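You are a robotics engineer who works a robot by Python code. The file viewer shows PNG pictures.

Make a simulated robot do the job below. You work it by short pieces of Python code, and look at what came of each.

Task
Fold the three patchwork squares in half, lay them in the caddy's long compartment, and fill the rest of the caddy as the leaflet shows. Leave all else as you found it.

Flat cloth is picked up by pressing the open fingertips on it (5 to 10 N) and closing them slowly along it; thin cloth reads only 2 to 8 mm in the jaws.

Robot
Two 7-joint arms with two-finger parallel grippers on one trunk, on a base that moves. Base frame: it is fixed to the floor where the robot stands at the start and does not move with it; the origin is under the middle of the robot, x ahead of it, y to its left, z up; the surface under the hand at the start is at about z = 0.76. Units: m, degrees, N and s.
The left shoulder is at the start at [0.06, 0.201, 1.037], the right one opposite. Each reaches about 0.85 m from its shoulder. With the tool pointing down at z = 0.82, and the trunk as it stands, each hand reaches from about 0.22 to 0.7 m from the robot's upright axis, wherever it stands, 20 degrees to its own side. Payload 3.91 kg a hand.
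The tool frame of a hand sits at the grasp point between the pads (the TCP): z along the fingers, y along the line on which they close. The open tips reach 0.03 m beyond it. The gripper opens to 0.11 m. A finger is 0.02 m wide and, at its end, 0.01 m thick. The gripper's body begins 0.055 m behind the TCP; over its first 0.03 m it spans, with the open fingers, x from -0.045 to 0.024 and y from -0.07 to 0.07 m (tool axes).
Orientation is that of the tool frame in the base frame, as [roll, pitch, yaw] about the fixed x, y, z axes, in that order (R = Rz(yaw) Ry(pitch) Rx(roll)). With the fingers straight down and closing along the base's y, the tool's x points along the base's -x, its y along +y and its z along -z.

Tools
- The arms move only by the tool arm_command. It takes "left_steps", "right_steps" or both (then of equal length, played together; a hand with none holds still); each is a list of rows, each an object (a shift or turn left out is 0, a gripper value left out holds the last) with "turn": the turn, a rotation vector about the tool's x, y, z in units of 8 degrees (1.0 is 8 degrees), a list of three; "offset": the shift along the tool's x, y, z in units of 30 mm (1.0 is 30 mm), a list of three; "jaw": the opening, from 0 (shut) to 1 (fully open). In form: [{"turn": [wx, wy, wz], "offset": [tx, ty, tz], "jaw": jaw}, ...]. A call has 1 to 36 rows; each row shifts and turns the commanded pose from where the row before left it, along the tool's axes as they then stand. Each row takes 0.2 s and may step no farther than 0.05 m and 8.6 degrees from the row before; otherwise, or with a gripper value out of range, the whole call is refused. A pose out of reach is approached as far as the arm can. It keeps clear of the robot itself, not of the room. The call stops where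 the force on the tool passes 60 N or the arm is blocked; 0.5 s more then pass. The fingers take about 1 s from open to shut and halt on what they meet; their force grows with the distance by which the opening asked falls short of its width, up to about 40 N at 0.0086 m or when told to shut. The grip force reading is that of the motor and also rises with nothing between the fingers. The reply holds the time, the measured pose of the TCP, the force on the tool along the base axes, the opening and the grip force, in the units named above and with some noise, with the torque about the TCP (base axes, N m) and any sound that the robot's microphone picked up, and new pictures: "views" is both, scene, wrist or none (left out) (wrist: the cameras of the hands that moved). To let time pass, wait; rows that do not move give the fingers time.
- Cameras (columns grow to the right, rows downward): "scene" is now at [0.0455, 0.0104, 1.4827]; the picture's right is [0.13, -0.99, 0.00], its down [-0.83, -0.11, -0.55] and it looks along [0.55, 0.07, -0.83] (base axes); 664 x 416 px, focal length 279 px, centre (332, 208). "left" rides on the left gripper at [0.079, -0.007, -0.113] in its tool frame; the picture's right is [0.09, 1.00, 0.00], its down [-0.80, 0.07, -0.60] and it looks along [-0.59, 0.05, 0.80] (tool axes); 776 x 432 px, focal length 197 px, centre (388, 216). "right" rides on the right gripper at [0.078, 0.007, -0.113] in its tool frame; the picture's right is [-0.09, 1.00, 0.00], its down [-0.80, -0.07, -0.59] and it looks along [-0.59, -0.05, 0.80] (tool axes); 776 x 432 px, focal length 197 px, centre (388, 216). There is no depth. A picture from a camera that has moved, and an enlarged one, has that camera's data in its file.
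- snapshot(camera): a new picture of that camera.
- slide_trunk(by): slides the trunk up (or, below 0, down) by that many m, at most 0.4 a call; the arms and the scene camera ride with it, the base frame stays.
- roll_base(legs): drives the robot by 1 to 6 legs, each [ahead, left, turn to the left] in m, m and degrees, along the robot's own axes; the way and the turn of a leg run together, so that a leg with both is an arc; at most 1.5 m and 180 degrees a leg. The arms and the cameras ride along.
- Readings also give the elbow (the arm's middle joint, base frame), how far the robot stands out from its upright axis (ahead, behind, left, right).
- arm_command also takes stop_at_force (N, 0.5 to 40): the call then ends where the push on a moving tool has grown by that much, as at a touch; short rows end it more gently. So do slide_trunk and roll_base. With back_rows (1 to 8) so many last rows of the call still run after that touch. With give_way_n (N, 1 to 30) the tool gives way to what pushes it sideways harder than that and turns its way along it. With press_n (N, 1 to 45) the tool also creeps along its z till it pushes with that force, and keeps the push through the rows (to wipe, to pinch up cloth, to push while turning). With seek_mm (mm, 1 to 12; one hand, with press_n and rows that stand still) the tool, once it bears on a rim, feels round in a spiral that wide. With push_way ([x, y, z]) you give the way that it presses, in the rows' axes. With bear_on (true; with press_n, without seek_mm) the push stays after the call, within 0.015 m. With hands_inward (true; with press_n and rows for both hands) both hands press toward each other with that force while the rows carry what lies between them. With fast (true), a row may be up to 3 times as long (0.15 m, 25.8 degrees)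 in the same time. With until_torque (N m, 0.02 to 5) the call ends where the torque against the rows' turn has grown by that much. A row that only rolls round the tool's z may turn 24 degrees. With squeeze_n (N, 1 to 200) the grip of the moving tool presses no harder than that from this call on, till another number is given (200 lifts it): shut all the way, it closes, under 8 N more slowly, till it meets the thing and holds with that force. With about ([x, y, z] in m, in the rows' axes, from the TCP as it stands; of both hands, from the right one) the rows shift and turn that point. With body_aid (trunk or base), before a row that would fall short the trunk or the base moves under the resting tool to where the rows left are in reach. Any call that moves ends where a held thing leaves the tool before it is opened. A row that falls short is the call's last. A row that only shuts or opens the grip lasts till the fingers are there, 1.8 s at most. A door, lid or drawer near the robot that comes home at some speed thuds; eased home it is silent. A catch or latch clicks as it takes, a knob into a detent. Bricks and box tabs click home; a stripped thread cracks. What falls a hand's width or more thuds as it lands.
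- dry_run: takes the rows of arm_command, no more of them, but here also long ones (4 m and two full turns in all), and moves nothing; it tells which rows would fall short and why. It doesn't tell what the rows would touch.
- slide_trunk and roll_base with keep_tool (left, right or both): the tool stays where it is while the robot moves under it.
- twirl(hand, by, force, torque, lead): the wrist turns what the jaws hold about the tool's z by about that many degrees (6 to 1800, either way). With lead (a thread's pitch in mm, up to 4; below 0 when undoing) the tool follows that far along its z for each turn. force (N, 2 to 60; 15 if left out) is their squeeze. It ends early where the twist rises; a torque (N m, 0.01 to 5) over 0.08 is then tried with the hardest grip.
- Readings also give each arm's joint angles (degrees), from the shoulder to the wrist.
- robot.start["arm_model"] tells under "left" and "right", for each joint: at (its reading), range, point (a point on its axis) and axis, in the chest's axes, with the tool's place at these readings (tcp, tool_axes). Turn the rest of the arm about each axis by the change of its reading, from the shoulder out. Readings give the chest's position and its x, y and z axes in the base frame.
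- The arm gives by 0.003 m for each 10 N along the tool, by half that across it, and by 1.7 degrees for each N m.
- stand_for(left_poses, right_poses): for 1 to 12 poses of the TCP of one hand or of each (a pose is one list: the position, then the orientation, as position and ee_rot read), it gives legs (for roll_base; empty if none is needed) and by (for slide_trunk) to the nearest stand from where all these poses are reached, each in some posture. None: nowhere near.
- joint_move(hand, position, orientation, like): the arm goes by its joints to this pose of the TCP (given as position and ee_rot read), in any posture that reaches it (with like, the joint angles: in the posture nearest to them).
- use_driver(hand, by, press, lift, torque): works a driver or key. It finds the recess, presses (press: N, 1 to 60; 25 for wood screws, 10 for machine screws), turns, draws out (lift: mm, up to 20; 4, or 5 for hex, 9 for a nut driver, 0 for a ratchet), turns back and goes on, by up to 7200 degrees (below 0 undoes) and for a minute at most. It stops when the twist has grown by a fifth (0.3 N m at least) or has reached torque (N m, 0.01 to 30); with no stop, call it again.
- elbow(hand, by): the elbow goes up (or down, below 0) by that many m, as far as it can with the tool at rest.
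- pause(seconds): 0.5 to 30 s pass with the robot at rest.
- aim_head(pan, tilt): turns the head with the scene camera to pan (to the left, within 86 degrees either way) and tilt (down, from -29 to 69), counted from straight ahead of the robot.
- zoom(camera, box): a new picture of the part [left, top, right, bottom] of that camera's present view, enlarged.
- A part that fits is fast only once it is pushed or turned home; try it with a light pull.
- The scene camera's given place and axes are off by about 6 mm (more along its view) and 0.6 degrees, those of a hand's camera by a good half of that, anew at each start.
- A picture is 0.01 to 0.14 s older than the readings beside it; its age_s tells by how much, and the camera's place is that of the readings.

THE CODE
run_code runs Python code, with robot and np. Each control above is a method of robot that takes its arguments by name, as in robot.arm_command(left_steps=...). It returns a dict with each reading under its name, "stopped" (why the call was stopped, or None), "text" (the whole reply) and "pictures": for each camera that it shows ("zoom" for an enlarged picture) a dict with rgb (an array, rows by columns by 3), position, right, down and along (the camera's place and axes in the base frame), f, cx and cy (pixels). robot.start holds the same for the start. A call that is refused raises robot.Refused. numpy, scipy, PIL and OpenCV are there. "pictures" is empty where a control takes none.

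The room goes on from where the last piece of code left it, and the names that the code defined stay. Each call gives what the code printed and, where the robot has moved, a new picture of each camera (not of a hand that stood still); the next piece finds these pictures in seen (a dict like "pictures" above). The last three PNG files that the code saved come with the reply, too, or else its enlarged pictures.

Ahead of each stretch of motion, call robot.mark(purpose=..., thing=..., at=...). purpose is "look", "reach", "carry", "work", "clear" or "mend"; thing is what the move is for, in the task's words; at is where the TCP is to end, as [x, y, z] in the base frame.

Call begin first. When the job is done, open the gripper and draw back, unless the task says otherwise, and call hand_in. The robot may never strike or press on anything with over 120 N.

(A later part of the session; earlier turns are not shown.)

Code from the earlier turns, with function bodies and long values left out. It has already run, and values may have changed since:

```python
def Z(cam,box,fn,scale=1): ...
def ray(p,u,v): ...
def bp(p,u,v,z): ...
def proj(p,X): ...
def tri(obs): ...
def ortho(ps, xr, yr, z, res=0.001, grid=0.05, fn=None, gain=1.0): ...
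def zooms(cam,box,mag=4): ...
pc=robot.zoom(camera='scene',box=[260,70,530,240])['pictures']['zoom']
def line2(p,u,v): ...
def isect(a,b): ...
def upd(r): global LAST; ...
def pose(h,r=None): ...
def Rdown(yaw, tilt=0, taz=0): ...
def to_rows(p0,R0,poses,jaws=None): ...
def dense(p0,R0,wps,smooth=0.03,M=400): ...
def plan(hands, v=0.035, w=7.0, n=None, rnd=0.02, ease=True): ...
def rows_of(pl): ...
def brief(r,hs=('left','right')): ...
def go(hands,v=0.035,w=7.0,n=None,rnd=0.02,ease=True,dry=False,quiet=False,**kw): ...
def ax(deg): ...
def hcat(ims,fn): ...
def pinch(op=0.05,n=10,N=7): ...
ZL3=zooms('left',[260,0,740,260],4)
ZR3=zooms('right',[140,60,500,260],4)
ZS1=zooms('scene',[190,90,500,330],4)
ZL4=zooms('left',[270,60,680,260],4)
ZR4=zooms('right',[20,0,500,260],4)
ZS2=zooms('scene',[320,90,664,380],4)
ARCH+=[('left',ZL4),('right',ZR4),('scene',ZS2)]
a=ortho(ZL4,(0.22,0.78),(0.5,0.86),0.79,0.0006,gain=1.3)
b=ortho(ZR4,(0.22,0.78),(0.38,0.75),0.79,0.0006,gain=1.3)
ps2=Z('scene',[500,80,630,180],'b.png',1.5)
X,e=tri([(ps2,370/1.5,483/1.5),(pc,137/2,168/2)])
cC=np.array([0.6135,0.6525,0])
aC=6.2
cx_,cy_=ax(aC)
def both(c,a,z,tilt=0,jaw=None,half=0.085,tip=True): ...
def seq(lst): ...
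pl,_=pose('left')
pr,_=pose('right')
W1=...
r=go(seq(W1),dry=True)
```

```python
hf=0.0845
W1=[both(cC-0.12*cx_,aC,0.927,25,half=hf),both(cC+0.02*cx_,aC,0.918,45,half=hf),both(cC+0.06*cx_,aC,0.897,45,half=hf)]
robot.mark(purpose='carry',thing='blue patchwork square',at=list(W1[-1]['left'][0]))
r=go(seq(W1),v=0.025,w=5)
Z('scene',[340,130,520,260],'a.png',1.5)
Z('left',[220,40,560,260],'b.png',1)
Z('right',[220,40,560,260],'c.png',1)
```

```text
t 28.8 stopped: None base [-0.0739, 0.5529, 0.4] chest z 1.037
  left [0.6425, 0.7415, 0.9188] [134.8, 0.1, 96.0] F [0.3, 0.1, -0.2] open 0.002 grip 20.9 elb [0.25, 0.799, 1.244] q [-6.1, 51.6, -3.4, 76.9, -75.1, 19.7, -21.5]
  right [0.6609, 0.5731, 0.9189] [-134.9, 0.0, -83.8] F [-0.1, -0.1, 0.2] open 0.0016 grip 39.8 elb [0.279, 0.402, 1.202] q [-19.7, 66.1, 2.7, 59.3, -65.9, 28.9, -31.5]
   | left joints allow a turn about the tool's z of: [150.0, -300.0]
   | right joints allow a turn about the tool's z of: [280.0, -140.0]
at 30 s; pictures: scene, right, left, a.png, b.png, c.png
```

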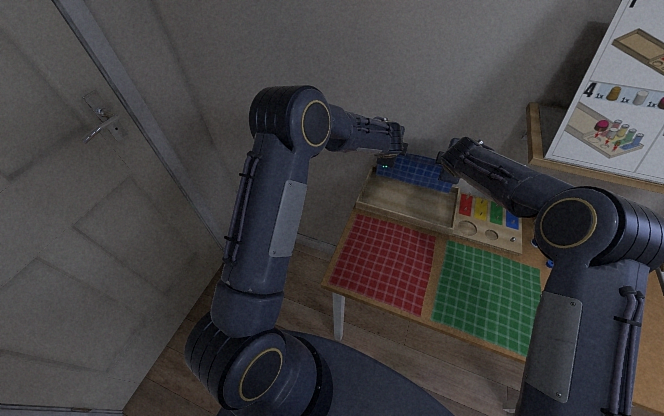

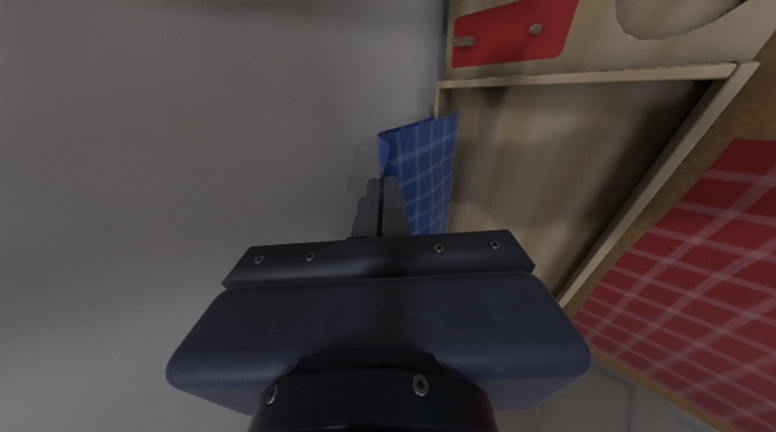

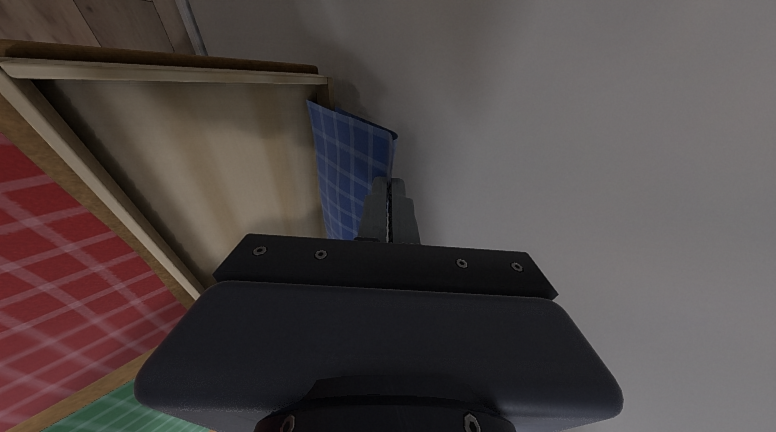

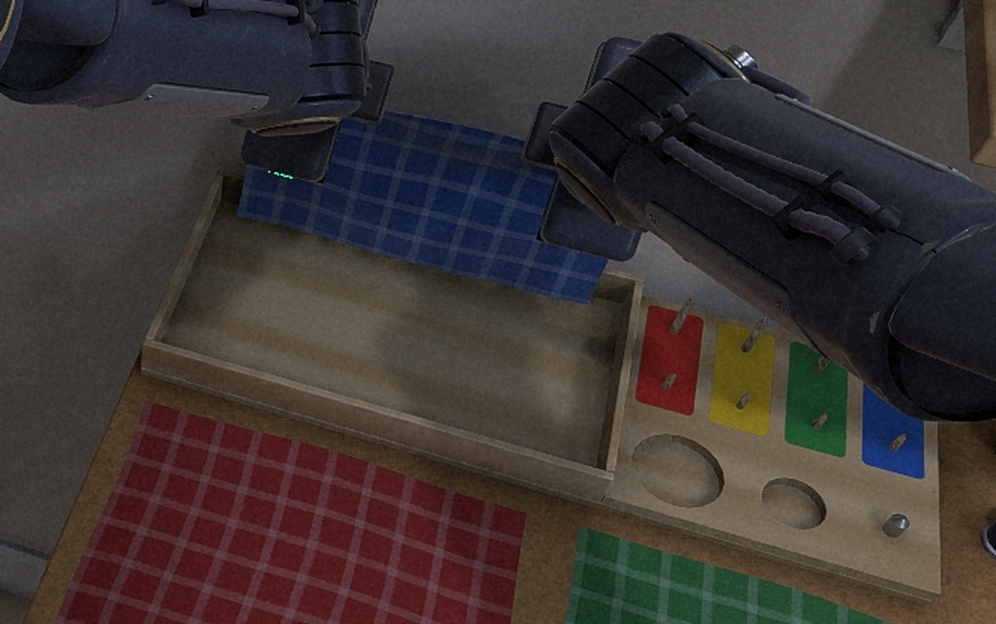

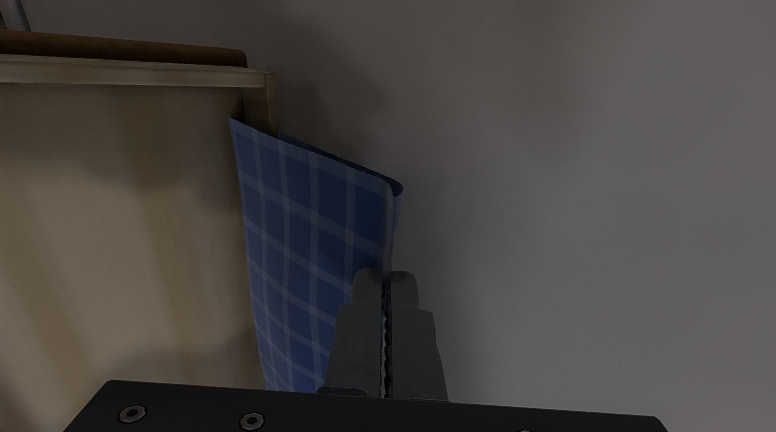

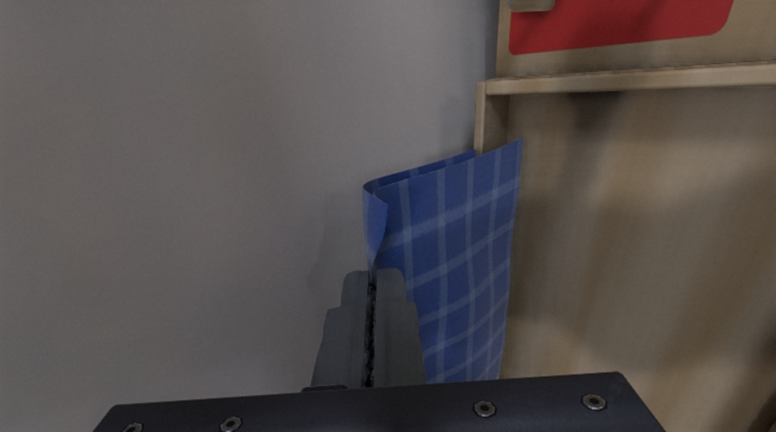

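```python
W2=[both(cC+0.04*cx_,aC,0.879,45,half=hf),both(cC+0.01*cx_,aC,0.856,45,half=hf),both(cC-0.023*cx_,aC,0.826,45,half=hf),both(cC-0.048*cx_,aC,0.797,45,half=hf)]
robot.mark(purpose='carry',thing='blue patchwork square',at=list(W2[-1]['left'][0]))
r=go(seq(W2),v=0.015,w=5)
Z('scene',[340,130,520,260],'a.png',1.5)
Z('left',[220,40,560,260],'b.png',1)
Z('right',[220,40,560,260],'c.png',1)
```

```text
t 32.6 stopped: None base [-0.0739, 0.5529, 0.4] chest z 1.0364
  left [0.5354, 0.7283, 0.818] [135.0, 0.2, 96.5] F [0.5, 0.1, 0.1] open 0.002 grip 20.7 elb [0.258, 0.817, 1.227] q [-1.1, 53.5, 1.3, 101.8, -136.6, 30.3, 41.0]
  right [0.5539, 0.5615, 0.8184] [-134.9, 0.0, -83.8] F [0.2, 0.4, 0.3] open 0.0016 grip 40.0 elb [0.258, 0.443, 1.219] q [-29.1, 65.7, -12.2, 88.1, -119.7, 20.4, 38.8]
   | left joints allow a turn about the tool's z of: [260.0, -220.0]
   | right joints allow a turn about the tool's z of: [210.0, -270.0]
at 33 s; pictures: scene, right, left, a.png, b.png, c.png
```

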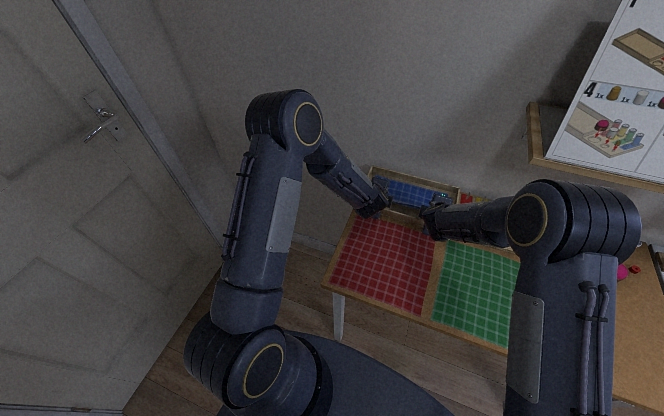

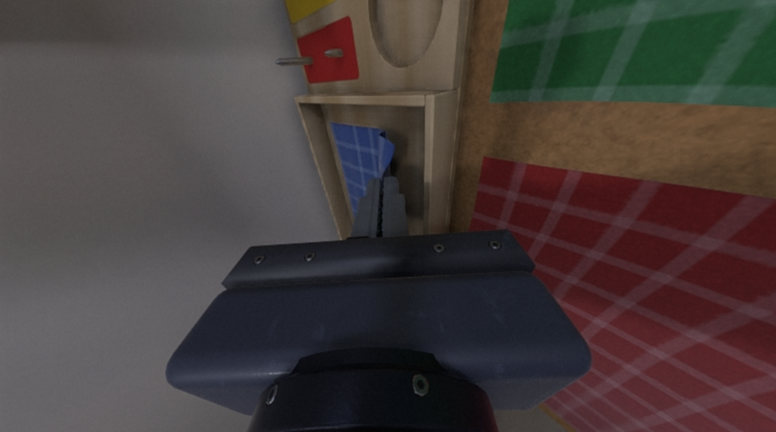

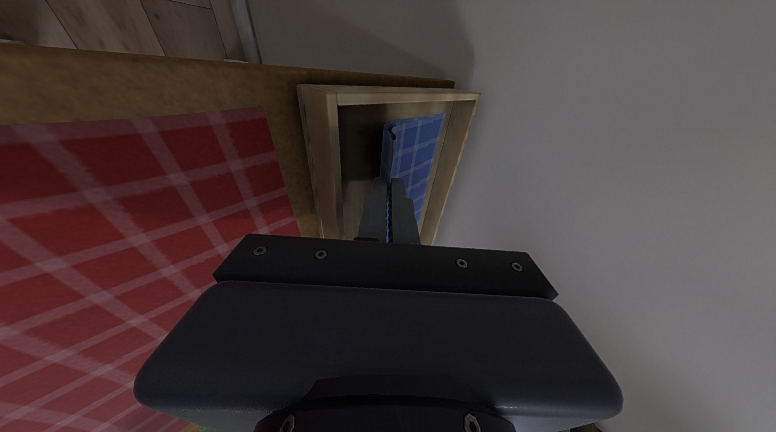

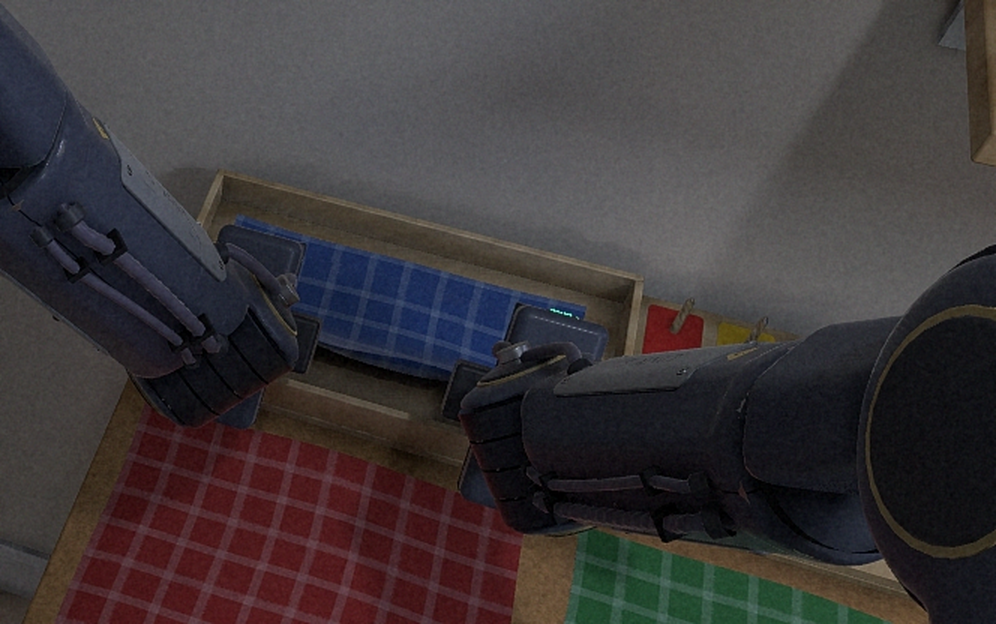

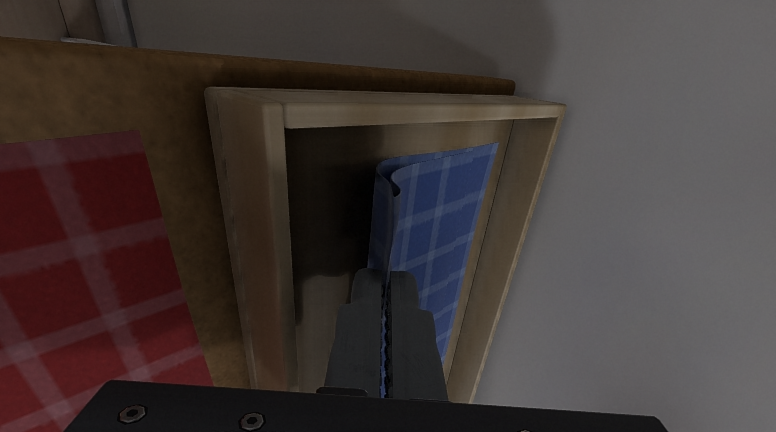

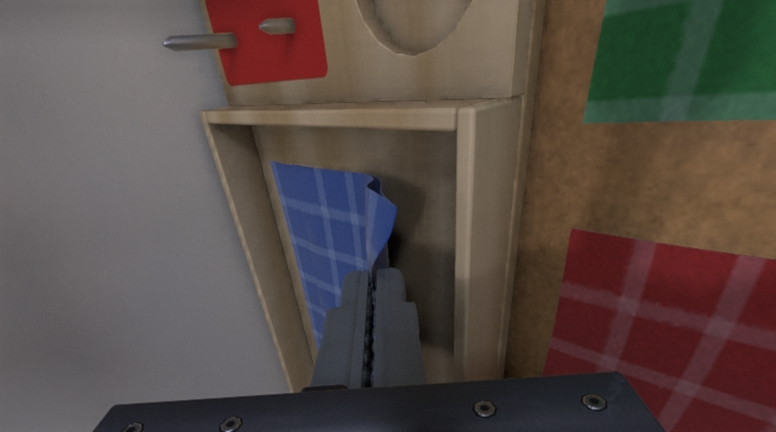

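```python
def pix_from_ortho(ps,x,y,z,z2):
    o=ps[0]['position'];P=np.array([x,y,z]);return o+(P-o)*(z2-o[2])/(z-o[2])
cor=[pix_from_ortho(ZL4,0.474,0.779,0.79,0.761),pix_from_ortho(ZL4,0.249,0.754,0.79,0.761),pix_from_ortho(ZR4,0.5045,0.524,0.79,0.761),pix_from_ortho(ZR4,0.283,0.499,0.79,0.761)]
print(np.array(cor),np.mean(cor,0))
cR=np.mean(cor,0);cR[2]=0;aR=6.3
W3=[both(cC-0.050*cx_,aC,0.799,45,0.018,half=hf)]
robot.mark(purpose='clear',thing='blue patchwork square',at=list(both(cC-0.10*cx_,aC,0.84,40)['left'][0]))
pl_=plan(seq(W3),n=3);rows=rows_of(pl_)
r=upd(robot.arm_command(**rows));brief(r)
r=go(seq([both(cC-0.08*cx_,aC,0.825,45,half=hf),both(cC-0.11*cx_,aC,0.84,38,half=hf)]),v=0.02)
Z('scene',[340,130,520,260],'a.png',1.5)
Z('left',[300,40,640,260],'b.png',1)
Z('right',[150,40,490,260],'c.png',1)
```

```text
[[0.4874 0.7768 0.761 ]
 [0.2387 0.7492 0.761 ]
 [0.517  0.5289 0.761 ]
 [0.2723 0.5013 0.761 ]] [0.3788 0.639  0.761 ]
t 33.7 stopped: None base [-0.0739, 0.5529, 0.4] chest z 1.0364
  left [0.5338, 0.7291, 0.8204] [135.3, -0.2, 96.0] F [0.5, 0.3, -0.1] open 0.0178 grip 0.1 elb [0.256, 0.817, 1.231] q [-1.5, 52.9, 0.9, 102.1, -136.0, 29.7, 40.1]
  right [0.5521, 0.5608, 0.82] [-135.0, 0.0, -83.8] F [0.1, 0.4, 0.1] open 0.0176 grip 0.1 elb [0.256, 0.443, 1.221] q [-29.2, 65.3, -12.2, 88.6, -119.6, 20.5, 38.8]
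   | left joints allow a turn about the tool's z of: [260.0, -220.0]
   | right joints allow a turn about the tool's z of: [210.0, -270.0]
t 35.2 stopped: None base [-0.0739, 0.5529, 0.4] chest z 1.0363
  left [0.476, 0.7222, 0.864] [141.5, 0.0, 96.2] F [0.6, 0.1, -0.4] open 0.0178 grip 0.0 elb [0.207, 0.803, 1.288] q [-10.1, 41.5, -4.8, 112.2, -118.5, 23.9, 29.8]
  right [0.4944, 0.5538, 0.8635] [-141.9, 0.1, -83.8] F [0.1, -0.2, -0.1] open 0.0176 grip 0.1 elb [0.203, 0.451, 1.277] q [-39.4, 55.5, -20.3, 98.9, -90.6, 13.4, 16.2]
   | left joints allow a turn about the tool's z of: [260.0, -220.0]
   | right joints allow a turn about the tool's z of: [310.0, -180.0]
at 35 s; pictures: scene, right, left, a.png, b.png, c.png
```

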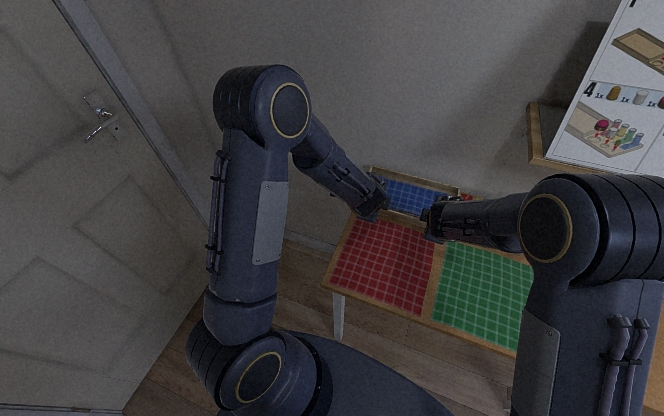

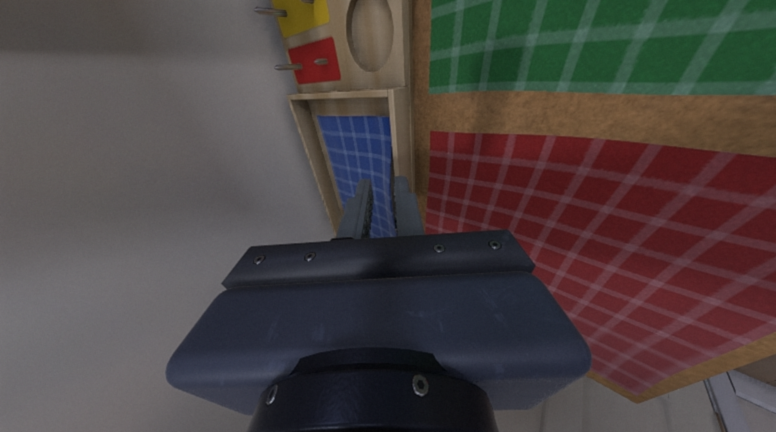

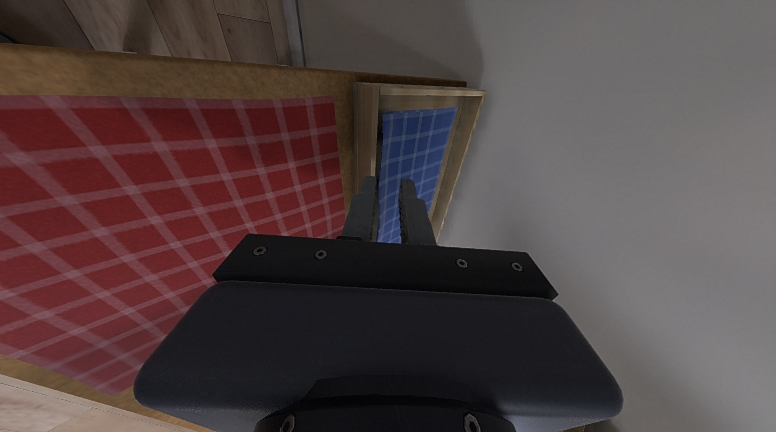

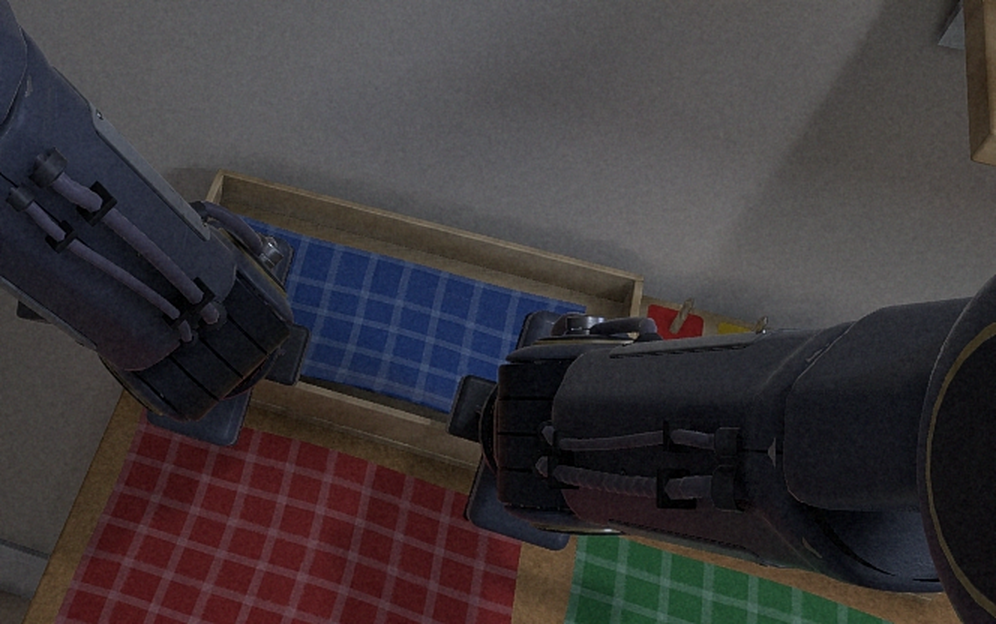

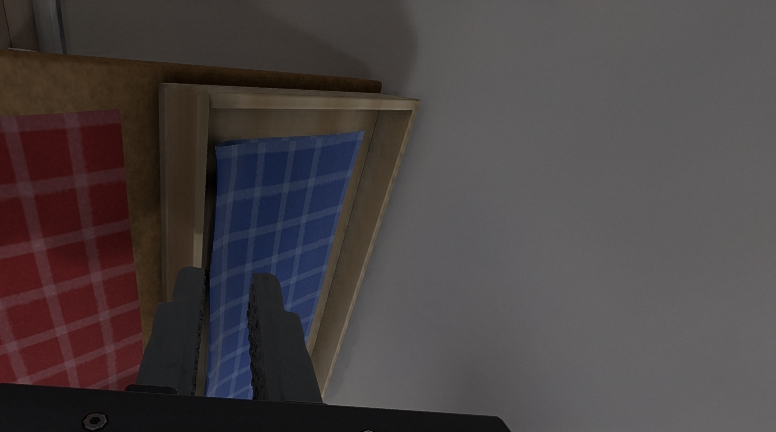

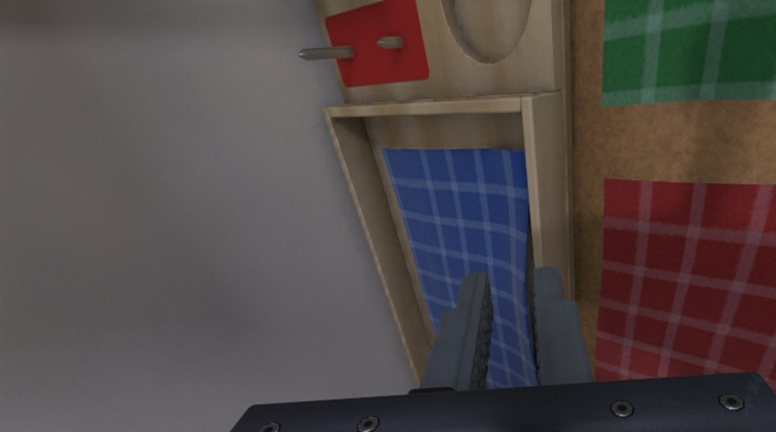

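```python
rx,ry=ax(aR)
Hh=both(cR-0.003*rx,aR,0.785,0,0.05)
robot.mark(purpose='reach',thing='red patchwork square',at=list(Hh['left'][0]))
r=go(seq([both(cR+0.04*rx,aR,0.815,10,0.05),Hh]),v=0.03,w=6)
zl=zooms('left',[130,40,700,260],4); zr=zooms('right',[60,0,600,260],4)
ARCH+=[('left',zl),('right',zr)];ZL5,ZR5=zl,zr
a=ortho(zl,(0.22,0.72),(0.58,0.83),0.761,0.0005,gain=1.3);b=ortho(zr,(0.22,0.72),(0.42,0.68),0.761,0.0005,gain=1.3)
hcat([a,b],'a.png')
Z('scene',[350,150,480,240],'b.png',1.5)
```

```text
t 37.4 stopped: None base [-0.0739, 0.5529, 0.4] chest z 1.0371
  left [0.3667, 0.7227, 0.8152] [-179.6, 0.1, 96.6] F [0.2, 0.1, 0.1] open 0.0499 grip 0.0 elb [0.217, 0.854, 1.263] q [4.2, 43.3, 10.1, 108.5, -45.2, 39.5, -42.3]
  right [0.3844, 0.5547, 0.8157] [179.7, -0.3, -83.9] F [0.1, 0.4, 0.1] open 0.0497 grip 0.1 elb [0.262, 0.364, 1.236] q [-16.5, 57.3, 12.4, 93.7, -41.4, 46.9, -38.4]
   | left joints allow a turn about the tool's z of: [140.0, -300.0]
   | right joints allow a turn about the tool's z of: [280.0, -150.0]
at 37 s; pictures: scene, right, left, a.png, b.png
```

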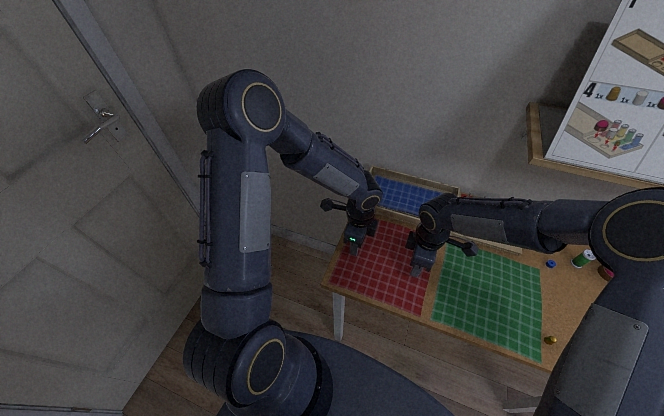

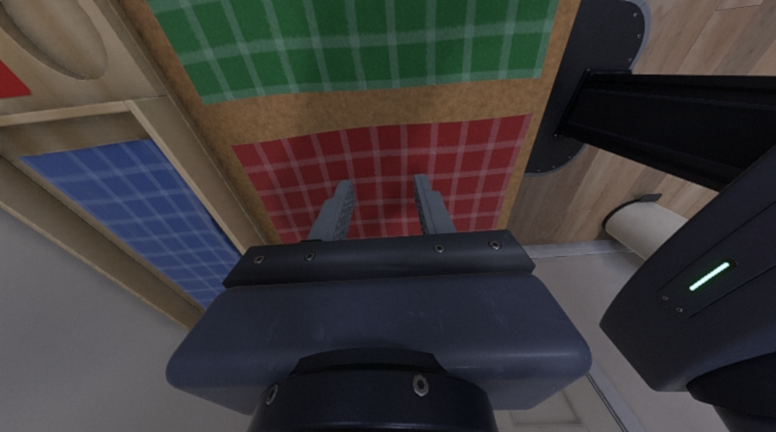

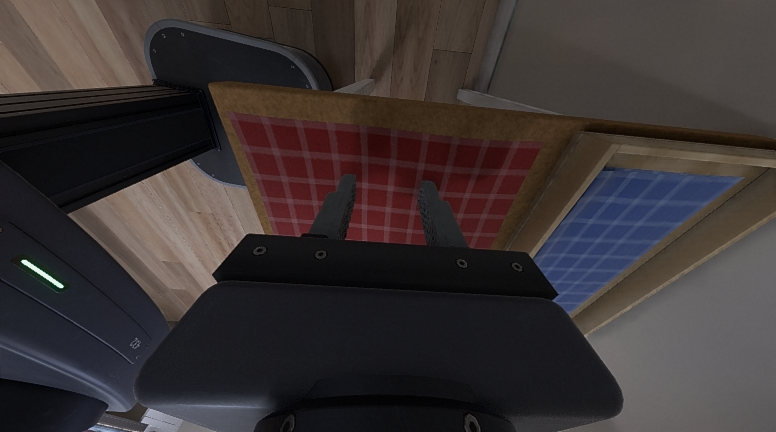

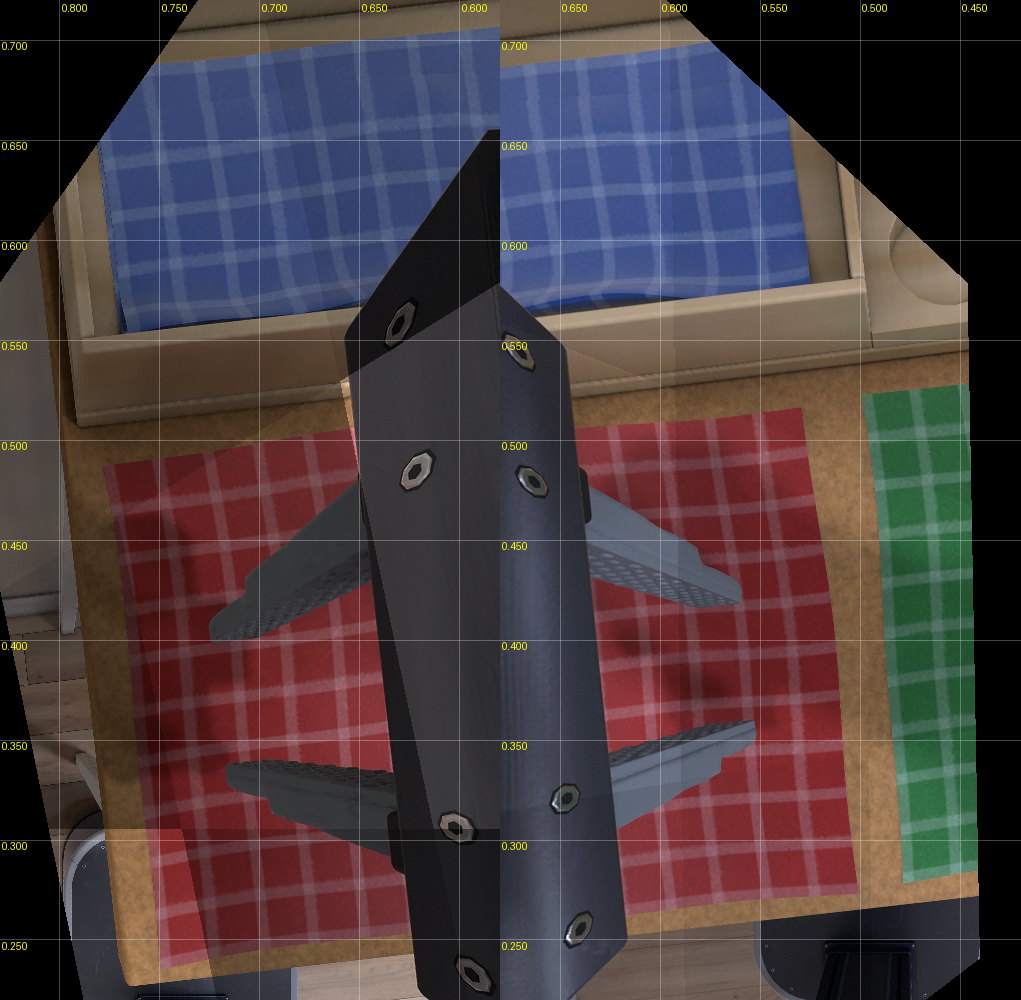

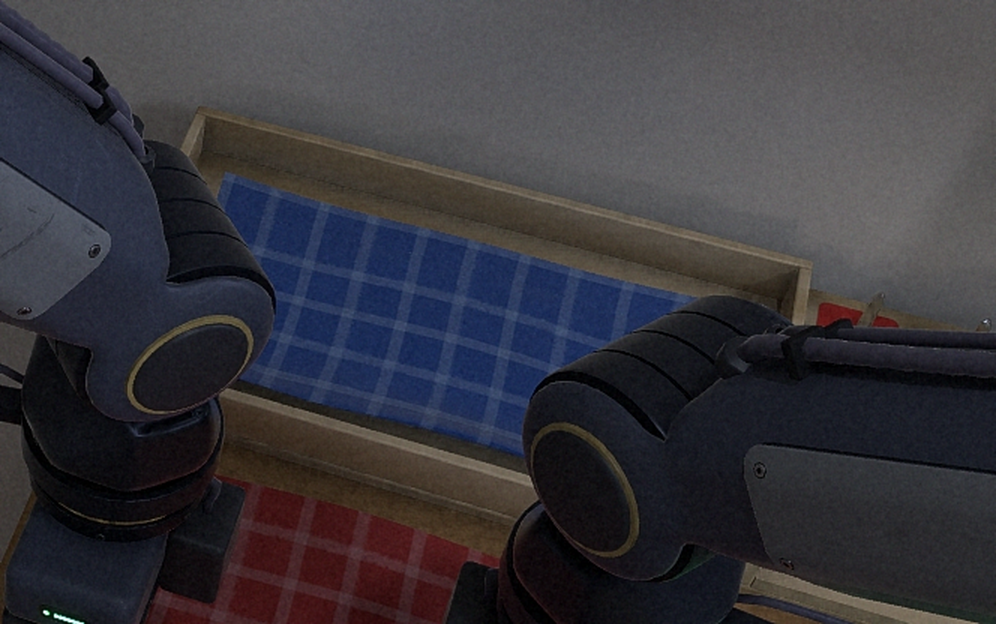

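```python
zl2=zooms('left',[560,140,776,300],6); zr2=zooms('right',[0,130,220,300],6)
a=ortho(zl2,(0.53,0.73),(0.6,0.82),0.768,0.0003,gain=1.6);b=ortho(zr2,(0.53,0.73),(0.49,0.71),0.768,0.0003,gain=1.6)
hcat([a,b],'a.png')
Z('left',[660,150,776,215],'b.png',1.5)
Z('right',[0,130,116,195],'c.png',1.5)
```

```text
at 37 s; pictures: a.png, b.png, c.png
```

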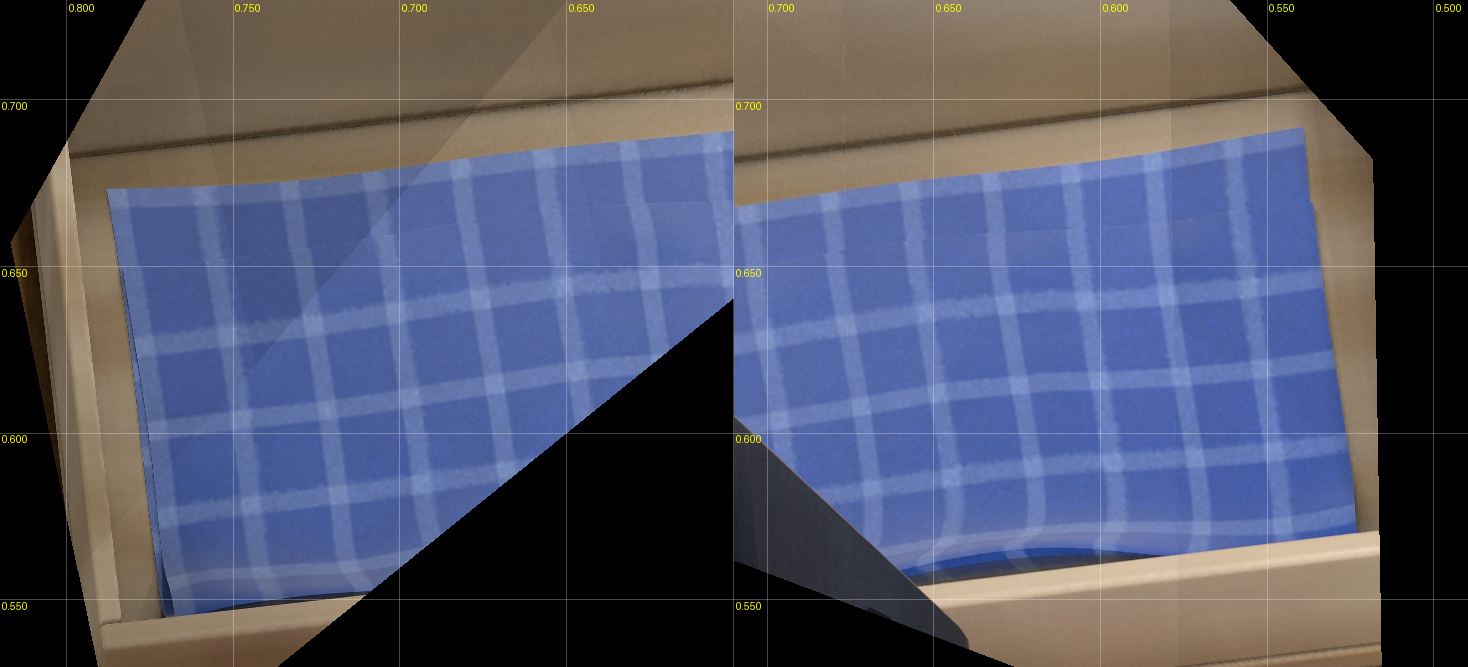

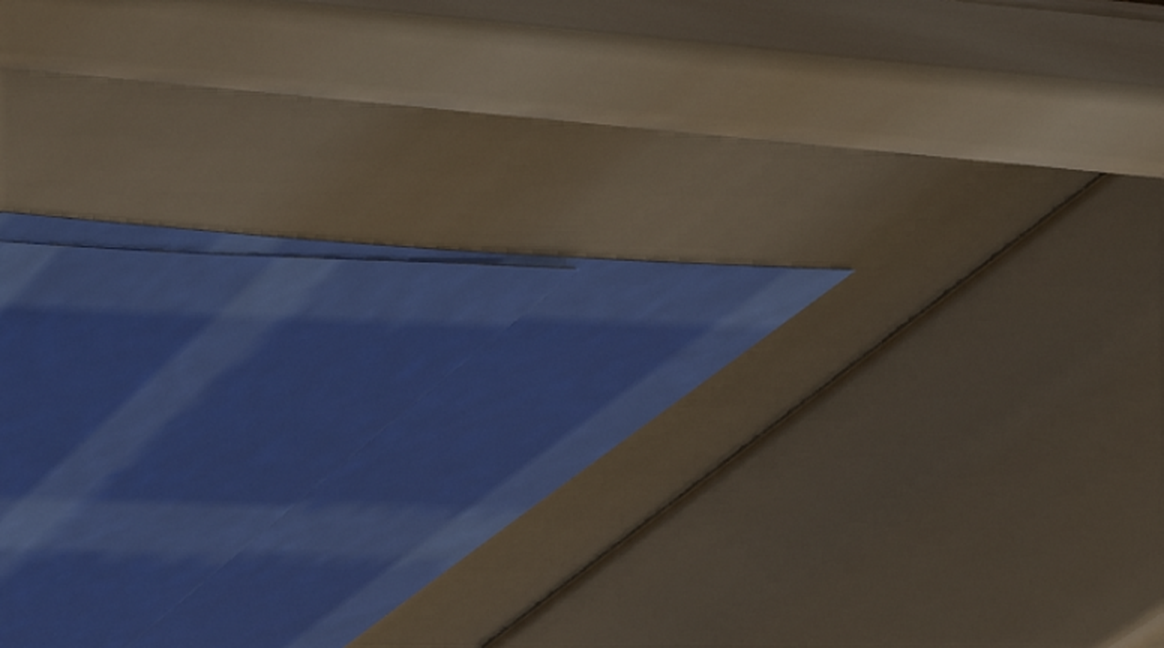

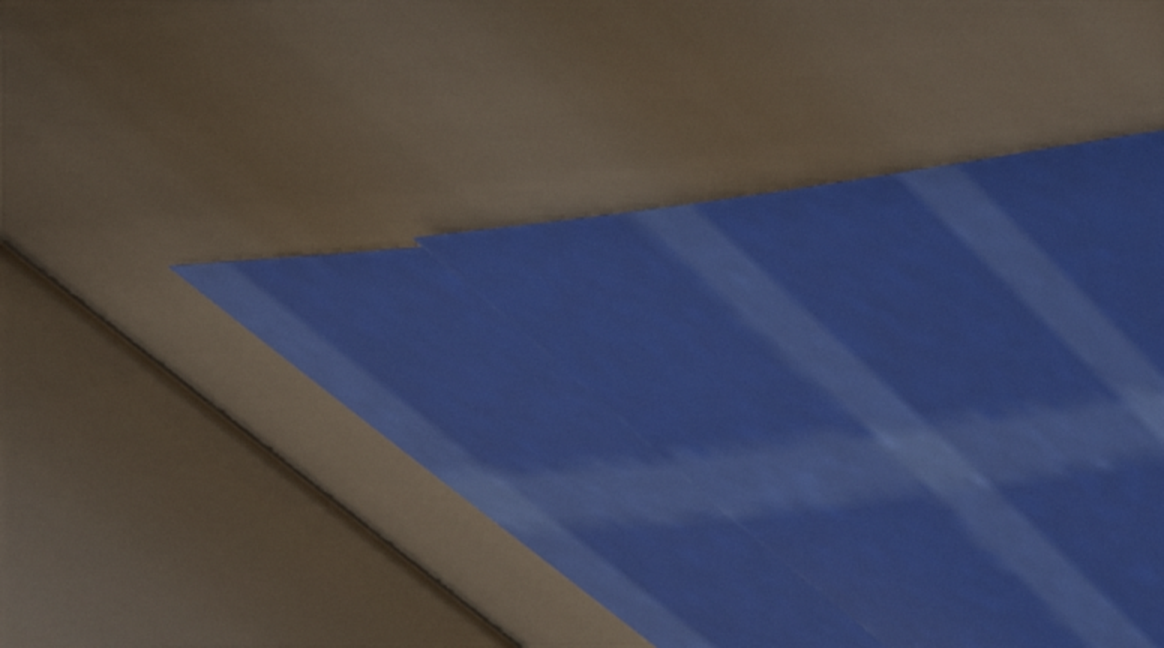

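```python
Hm=both(cC+0.038*cx_,aC,0.778,30,0.0)
robot.mark(purpose='mend',thing='blue patchwork square',at=list(Hm['left'][0]))
r=go(seq([both(cC-0.13*cx_,aC,0.83,15,0.0),both(cC+0.02*cx_,aC,0.815,30),Hm]),v=0.03,w=6)
r=upd(robot.arm_command(left_steps=[{}]*4,right_steps=[{}]*4,press_n=3));brief(r)
Z('left',[320,100,500,220],'b.png',1)
Z('right',[270,100,450,220],'c.png',1)
```

```text
t 40.3 stopped: None base [-0.0739, 0.5529, 0.4] chest z 1.0371
  left [0.6273, 0.7394, 0.8044] [150.1, -0.1, 96.1] F [0.4, 0.1, -0.1] open 0.0 grip 30.4 elb [0.29, 0.809, 1.176] q [0.8, 63.9, 3.0, 68.1, -57.4, 27.3, -42.4]
  right [0.6468, 0.5709, 0.8041] [-150.3, 0.2, -83.4] F [0.1, 0.0, 0.2] open 0.0 grip 30.9 elb [0.31, 0.407, 1.127] q [-14.6, 79.0, 7.4, 47.8, -51.1, 37.4, -49.8]
   | left joints allow a turn about the tool's z of: [130.0, -290.0]
   | right joints allow a turn about the tool's z of: [260.0, -130.0]
t 41.5 stopped: None base [-0.0739, 0.5529, 0.4] chest z 1.0371
  left [0.6293, 0.7393, 0.8003] [150.1, 0.0, 96.2] F [0.6, 0.2, 0.3] open 0.0 grip 30.5 elb [0.292, 0.808, 1.172] q [1.0, 64.6, 3.0, 67.3, -57.3, 27.2, -42.6]
  right [0.6489, 0.5715, 0.8006] [-150.2, 0.2, -83.4] F [0.1, 0.0, 0.4] open 0.0 grip 31.3 elb [0.311, 0.409, 1.122] q [-14.5, 79.8, 7.5, 46.7, -51.0, 37.4, -50.2]
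   | left joints allow a turn about the tool's z of: [130.0, -290.0]
   | right joints allow a turn about the tool's z of: [260.0, -130.0]
at 42 s; pictures: scene, right, left, b.png, c.png
```

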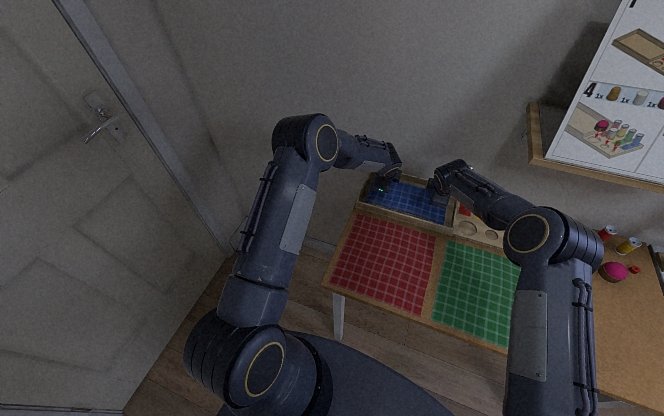

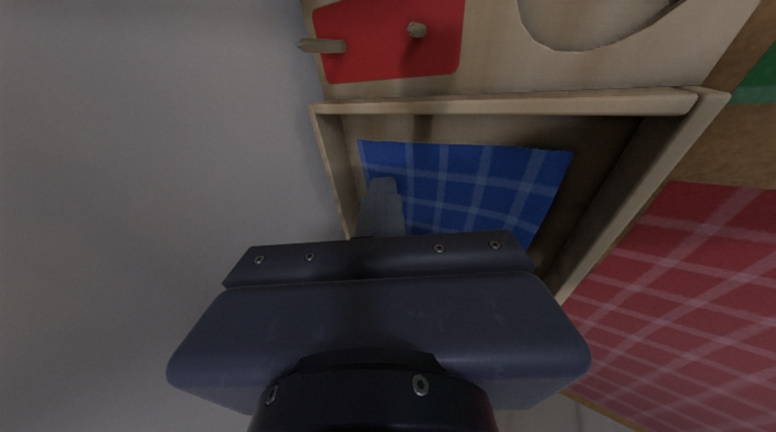

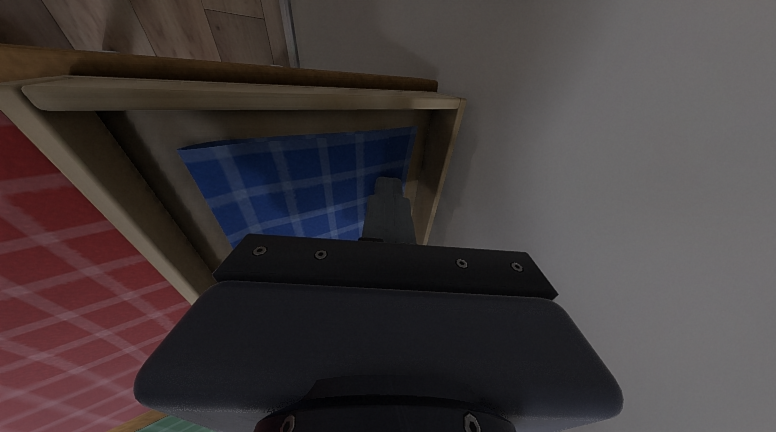

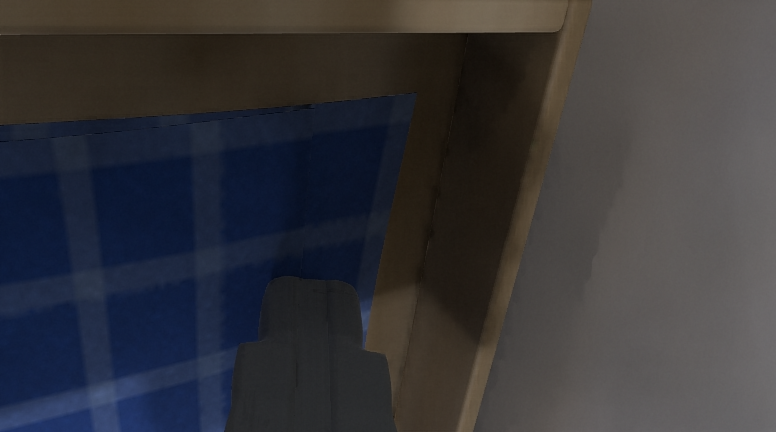

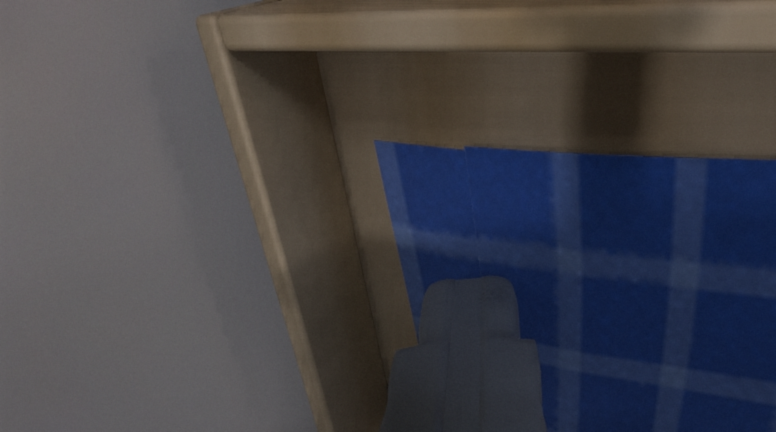

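```python
r=go(seq([both(cC+0.036*cx_,aC,0.766,30)]),n=6,ease=False,stop_at_force=2)
zl=zooms('left',[300,100,480,200],5); zr=zooms('right',[300,100,480,200],5)
a=ortho(zl,(0.6,0.72),(0.70,0.82),0.767,0.0002,gain=2,grid=0.01);b=ortho(zr,(0.61,0.73),(0.50,0.62),0.767,0.0002,gain=2,grid=0.01)
hcat([a,b],'a.png')
```

```text
t 42.5 stopped: stopped in row 3 (left hand): the force on the tool changed by as much as was asked; the commanded pose now lies on the row's line, as far along as the tool got base [-0.0739, 0.5529, 0.4] chest z 1.0371
  left [0.6293, 0.739, 0.8002] [150.1, -0.1, 96.2] F [0.6, 0.0, 0.6] open 0.0 grip 30.8 elb [0.292, 0.808, 1.172] q [0.9, 64.6, 3.0, 67.2, -57.3, 27.3, -42.6]
  right [0.6485, 0.5711, 0.8004] [-150.2, 0.2, -83.4] F [0.0, 0.1, 1.0] open 0.0 grip 30.6 elb [0.311, 0.408, 1.123] q [-14.5, 79.7, 7.4, 47.0, -51.0, 37.2, -50.0]
   | left joints allow a turn about the tool's z of: [130.0, -290.0]
   | right joints allow a turn about the tool's z of: [260.0, -130.0]
   | stopped in row 3 (left hand): the force on the tool changed by as much as was asked; the commanded pose now lies on the row's line, as far along as the tool got
at 43 s; pictures: scene, a.png
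```

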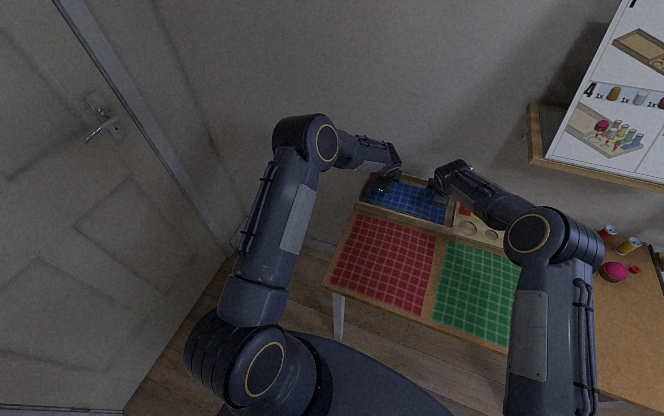

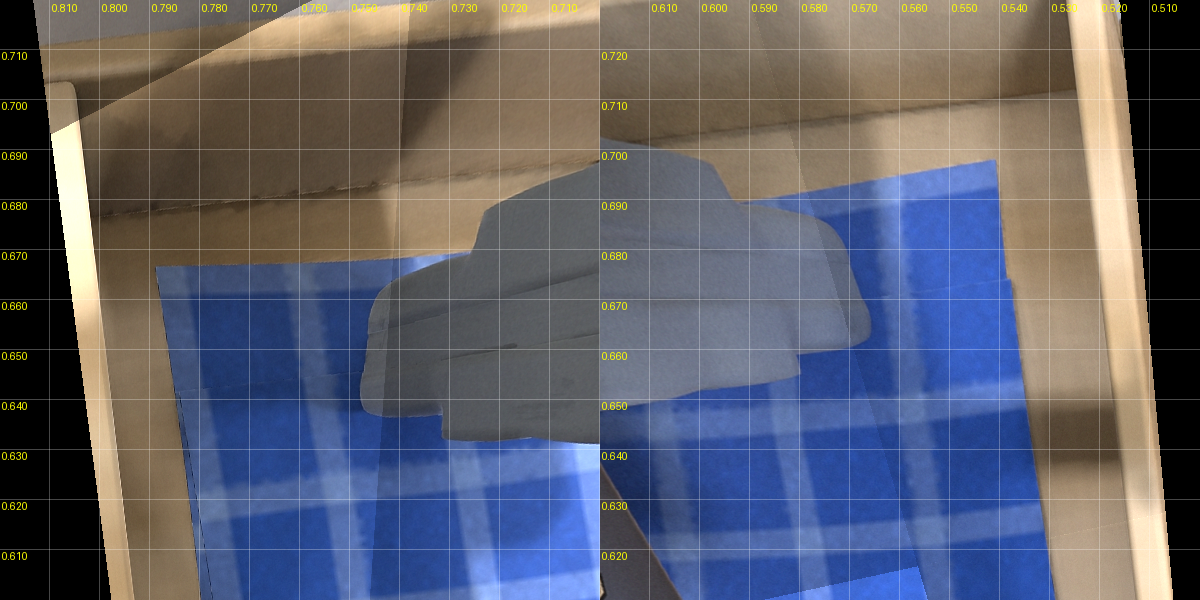

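```python
def shift(d,hs=('left','right')):
    return {h:[(pose(h)[0]+np.array(d),pose(h)[1])] for h in hs}
rows=rows_of(plan(shift(0.012*cx_),n=5,ease=False))
rows={k:[{}]*2+v for k,v in rows.items()}
r=upd(robot.arm_command(**rows,press_n=2.5));brief(r)
def blue_edges():
    zl=zooms('left',[270,100,480,200],5); zr=zooms('right',[300,100,500,200],5)
    a=ortho(zl,(0.58,0.72),(0.70,0.82),0.769,0.0002,gain=2,grid=0.01);b=ortho(zr,(0.59,0.73),(0.50,0.62),0.769,0.0002,gain=2,grid=0.01)
    hcat([a,b],'a.png')
blue_edges()
```

```text
t 44.4 stopped: None base [-0.0739, 0.5529, 0.4] chest z 1.0371
  left [0.6415, 0.7405, 0.8003] [150.1, -0.1, 96.2] F [-0.2, 0.2, 0.4] open 0.0 grip 31.1 elb [0.296, 0.81, 1.161] q [1.9, 66.3, 4.8, 63.3, -56.0, 29.3, -45.7]
  right [0.6599, 0.5727, 0.8009] [-149.9, 0.1, -83.6] F [-0.3, 0.0, 0.1] open 0.0 grip 31.1 elb [0.313, 0.412, 1.11] q [-14.3, 81.9, 8.4, 42.1, -50.2, 39.2, -52.5]
   | left joints allow a turn about the tool's z of: [130.0, -290.0]
   | right joints allow a turn about the tool's z of: [250.0, -120.0]
at 44 s; pictures: scene, right, left, a.png
```

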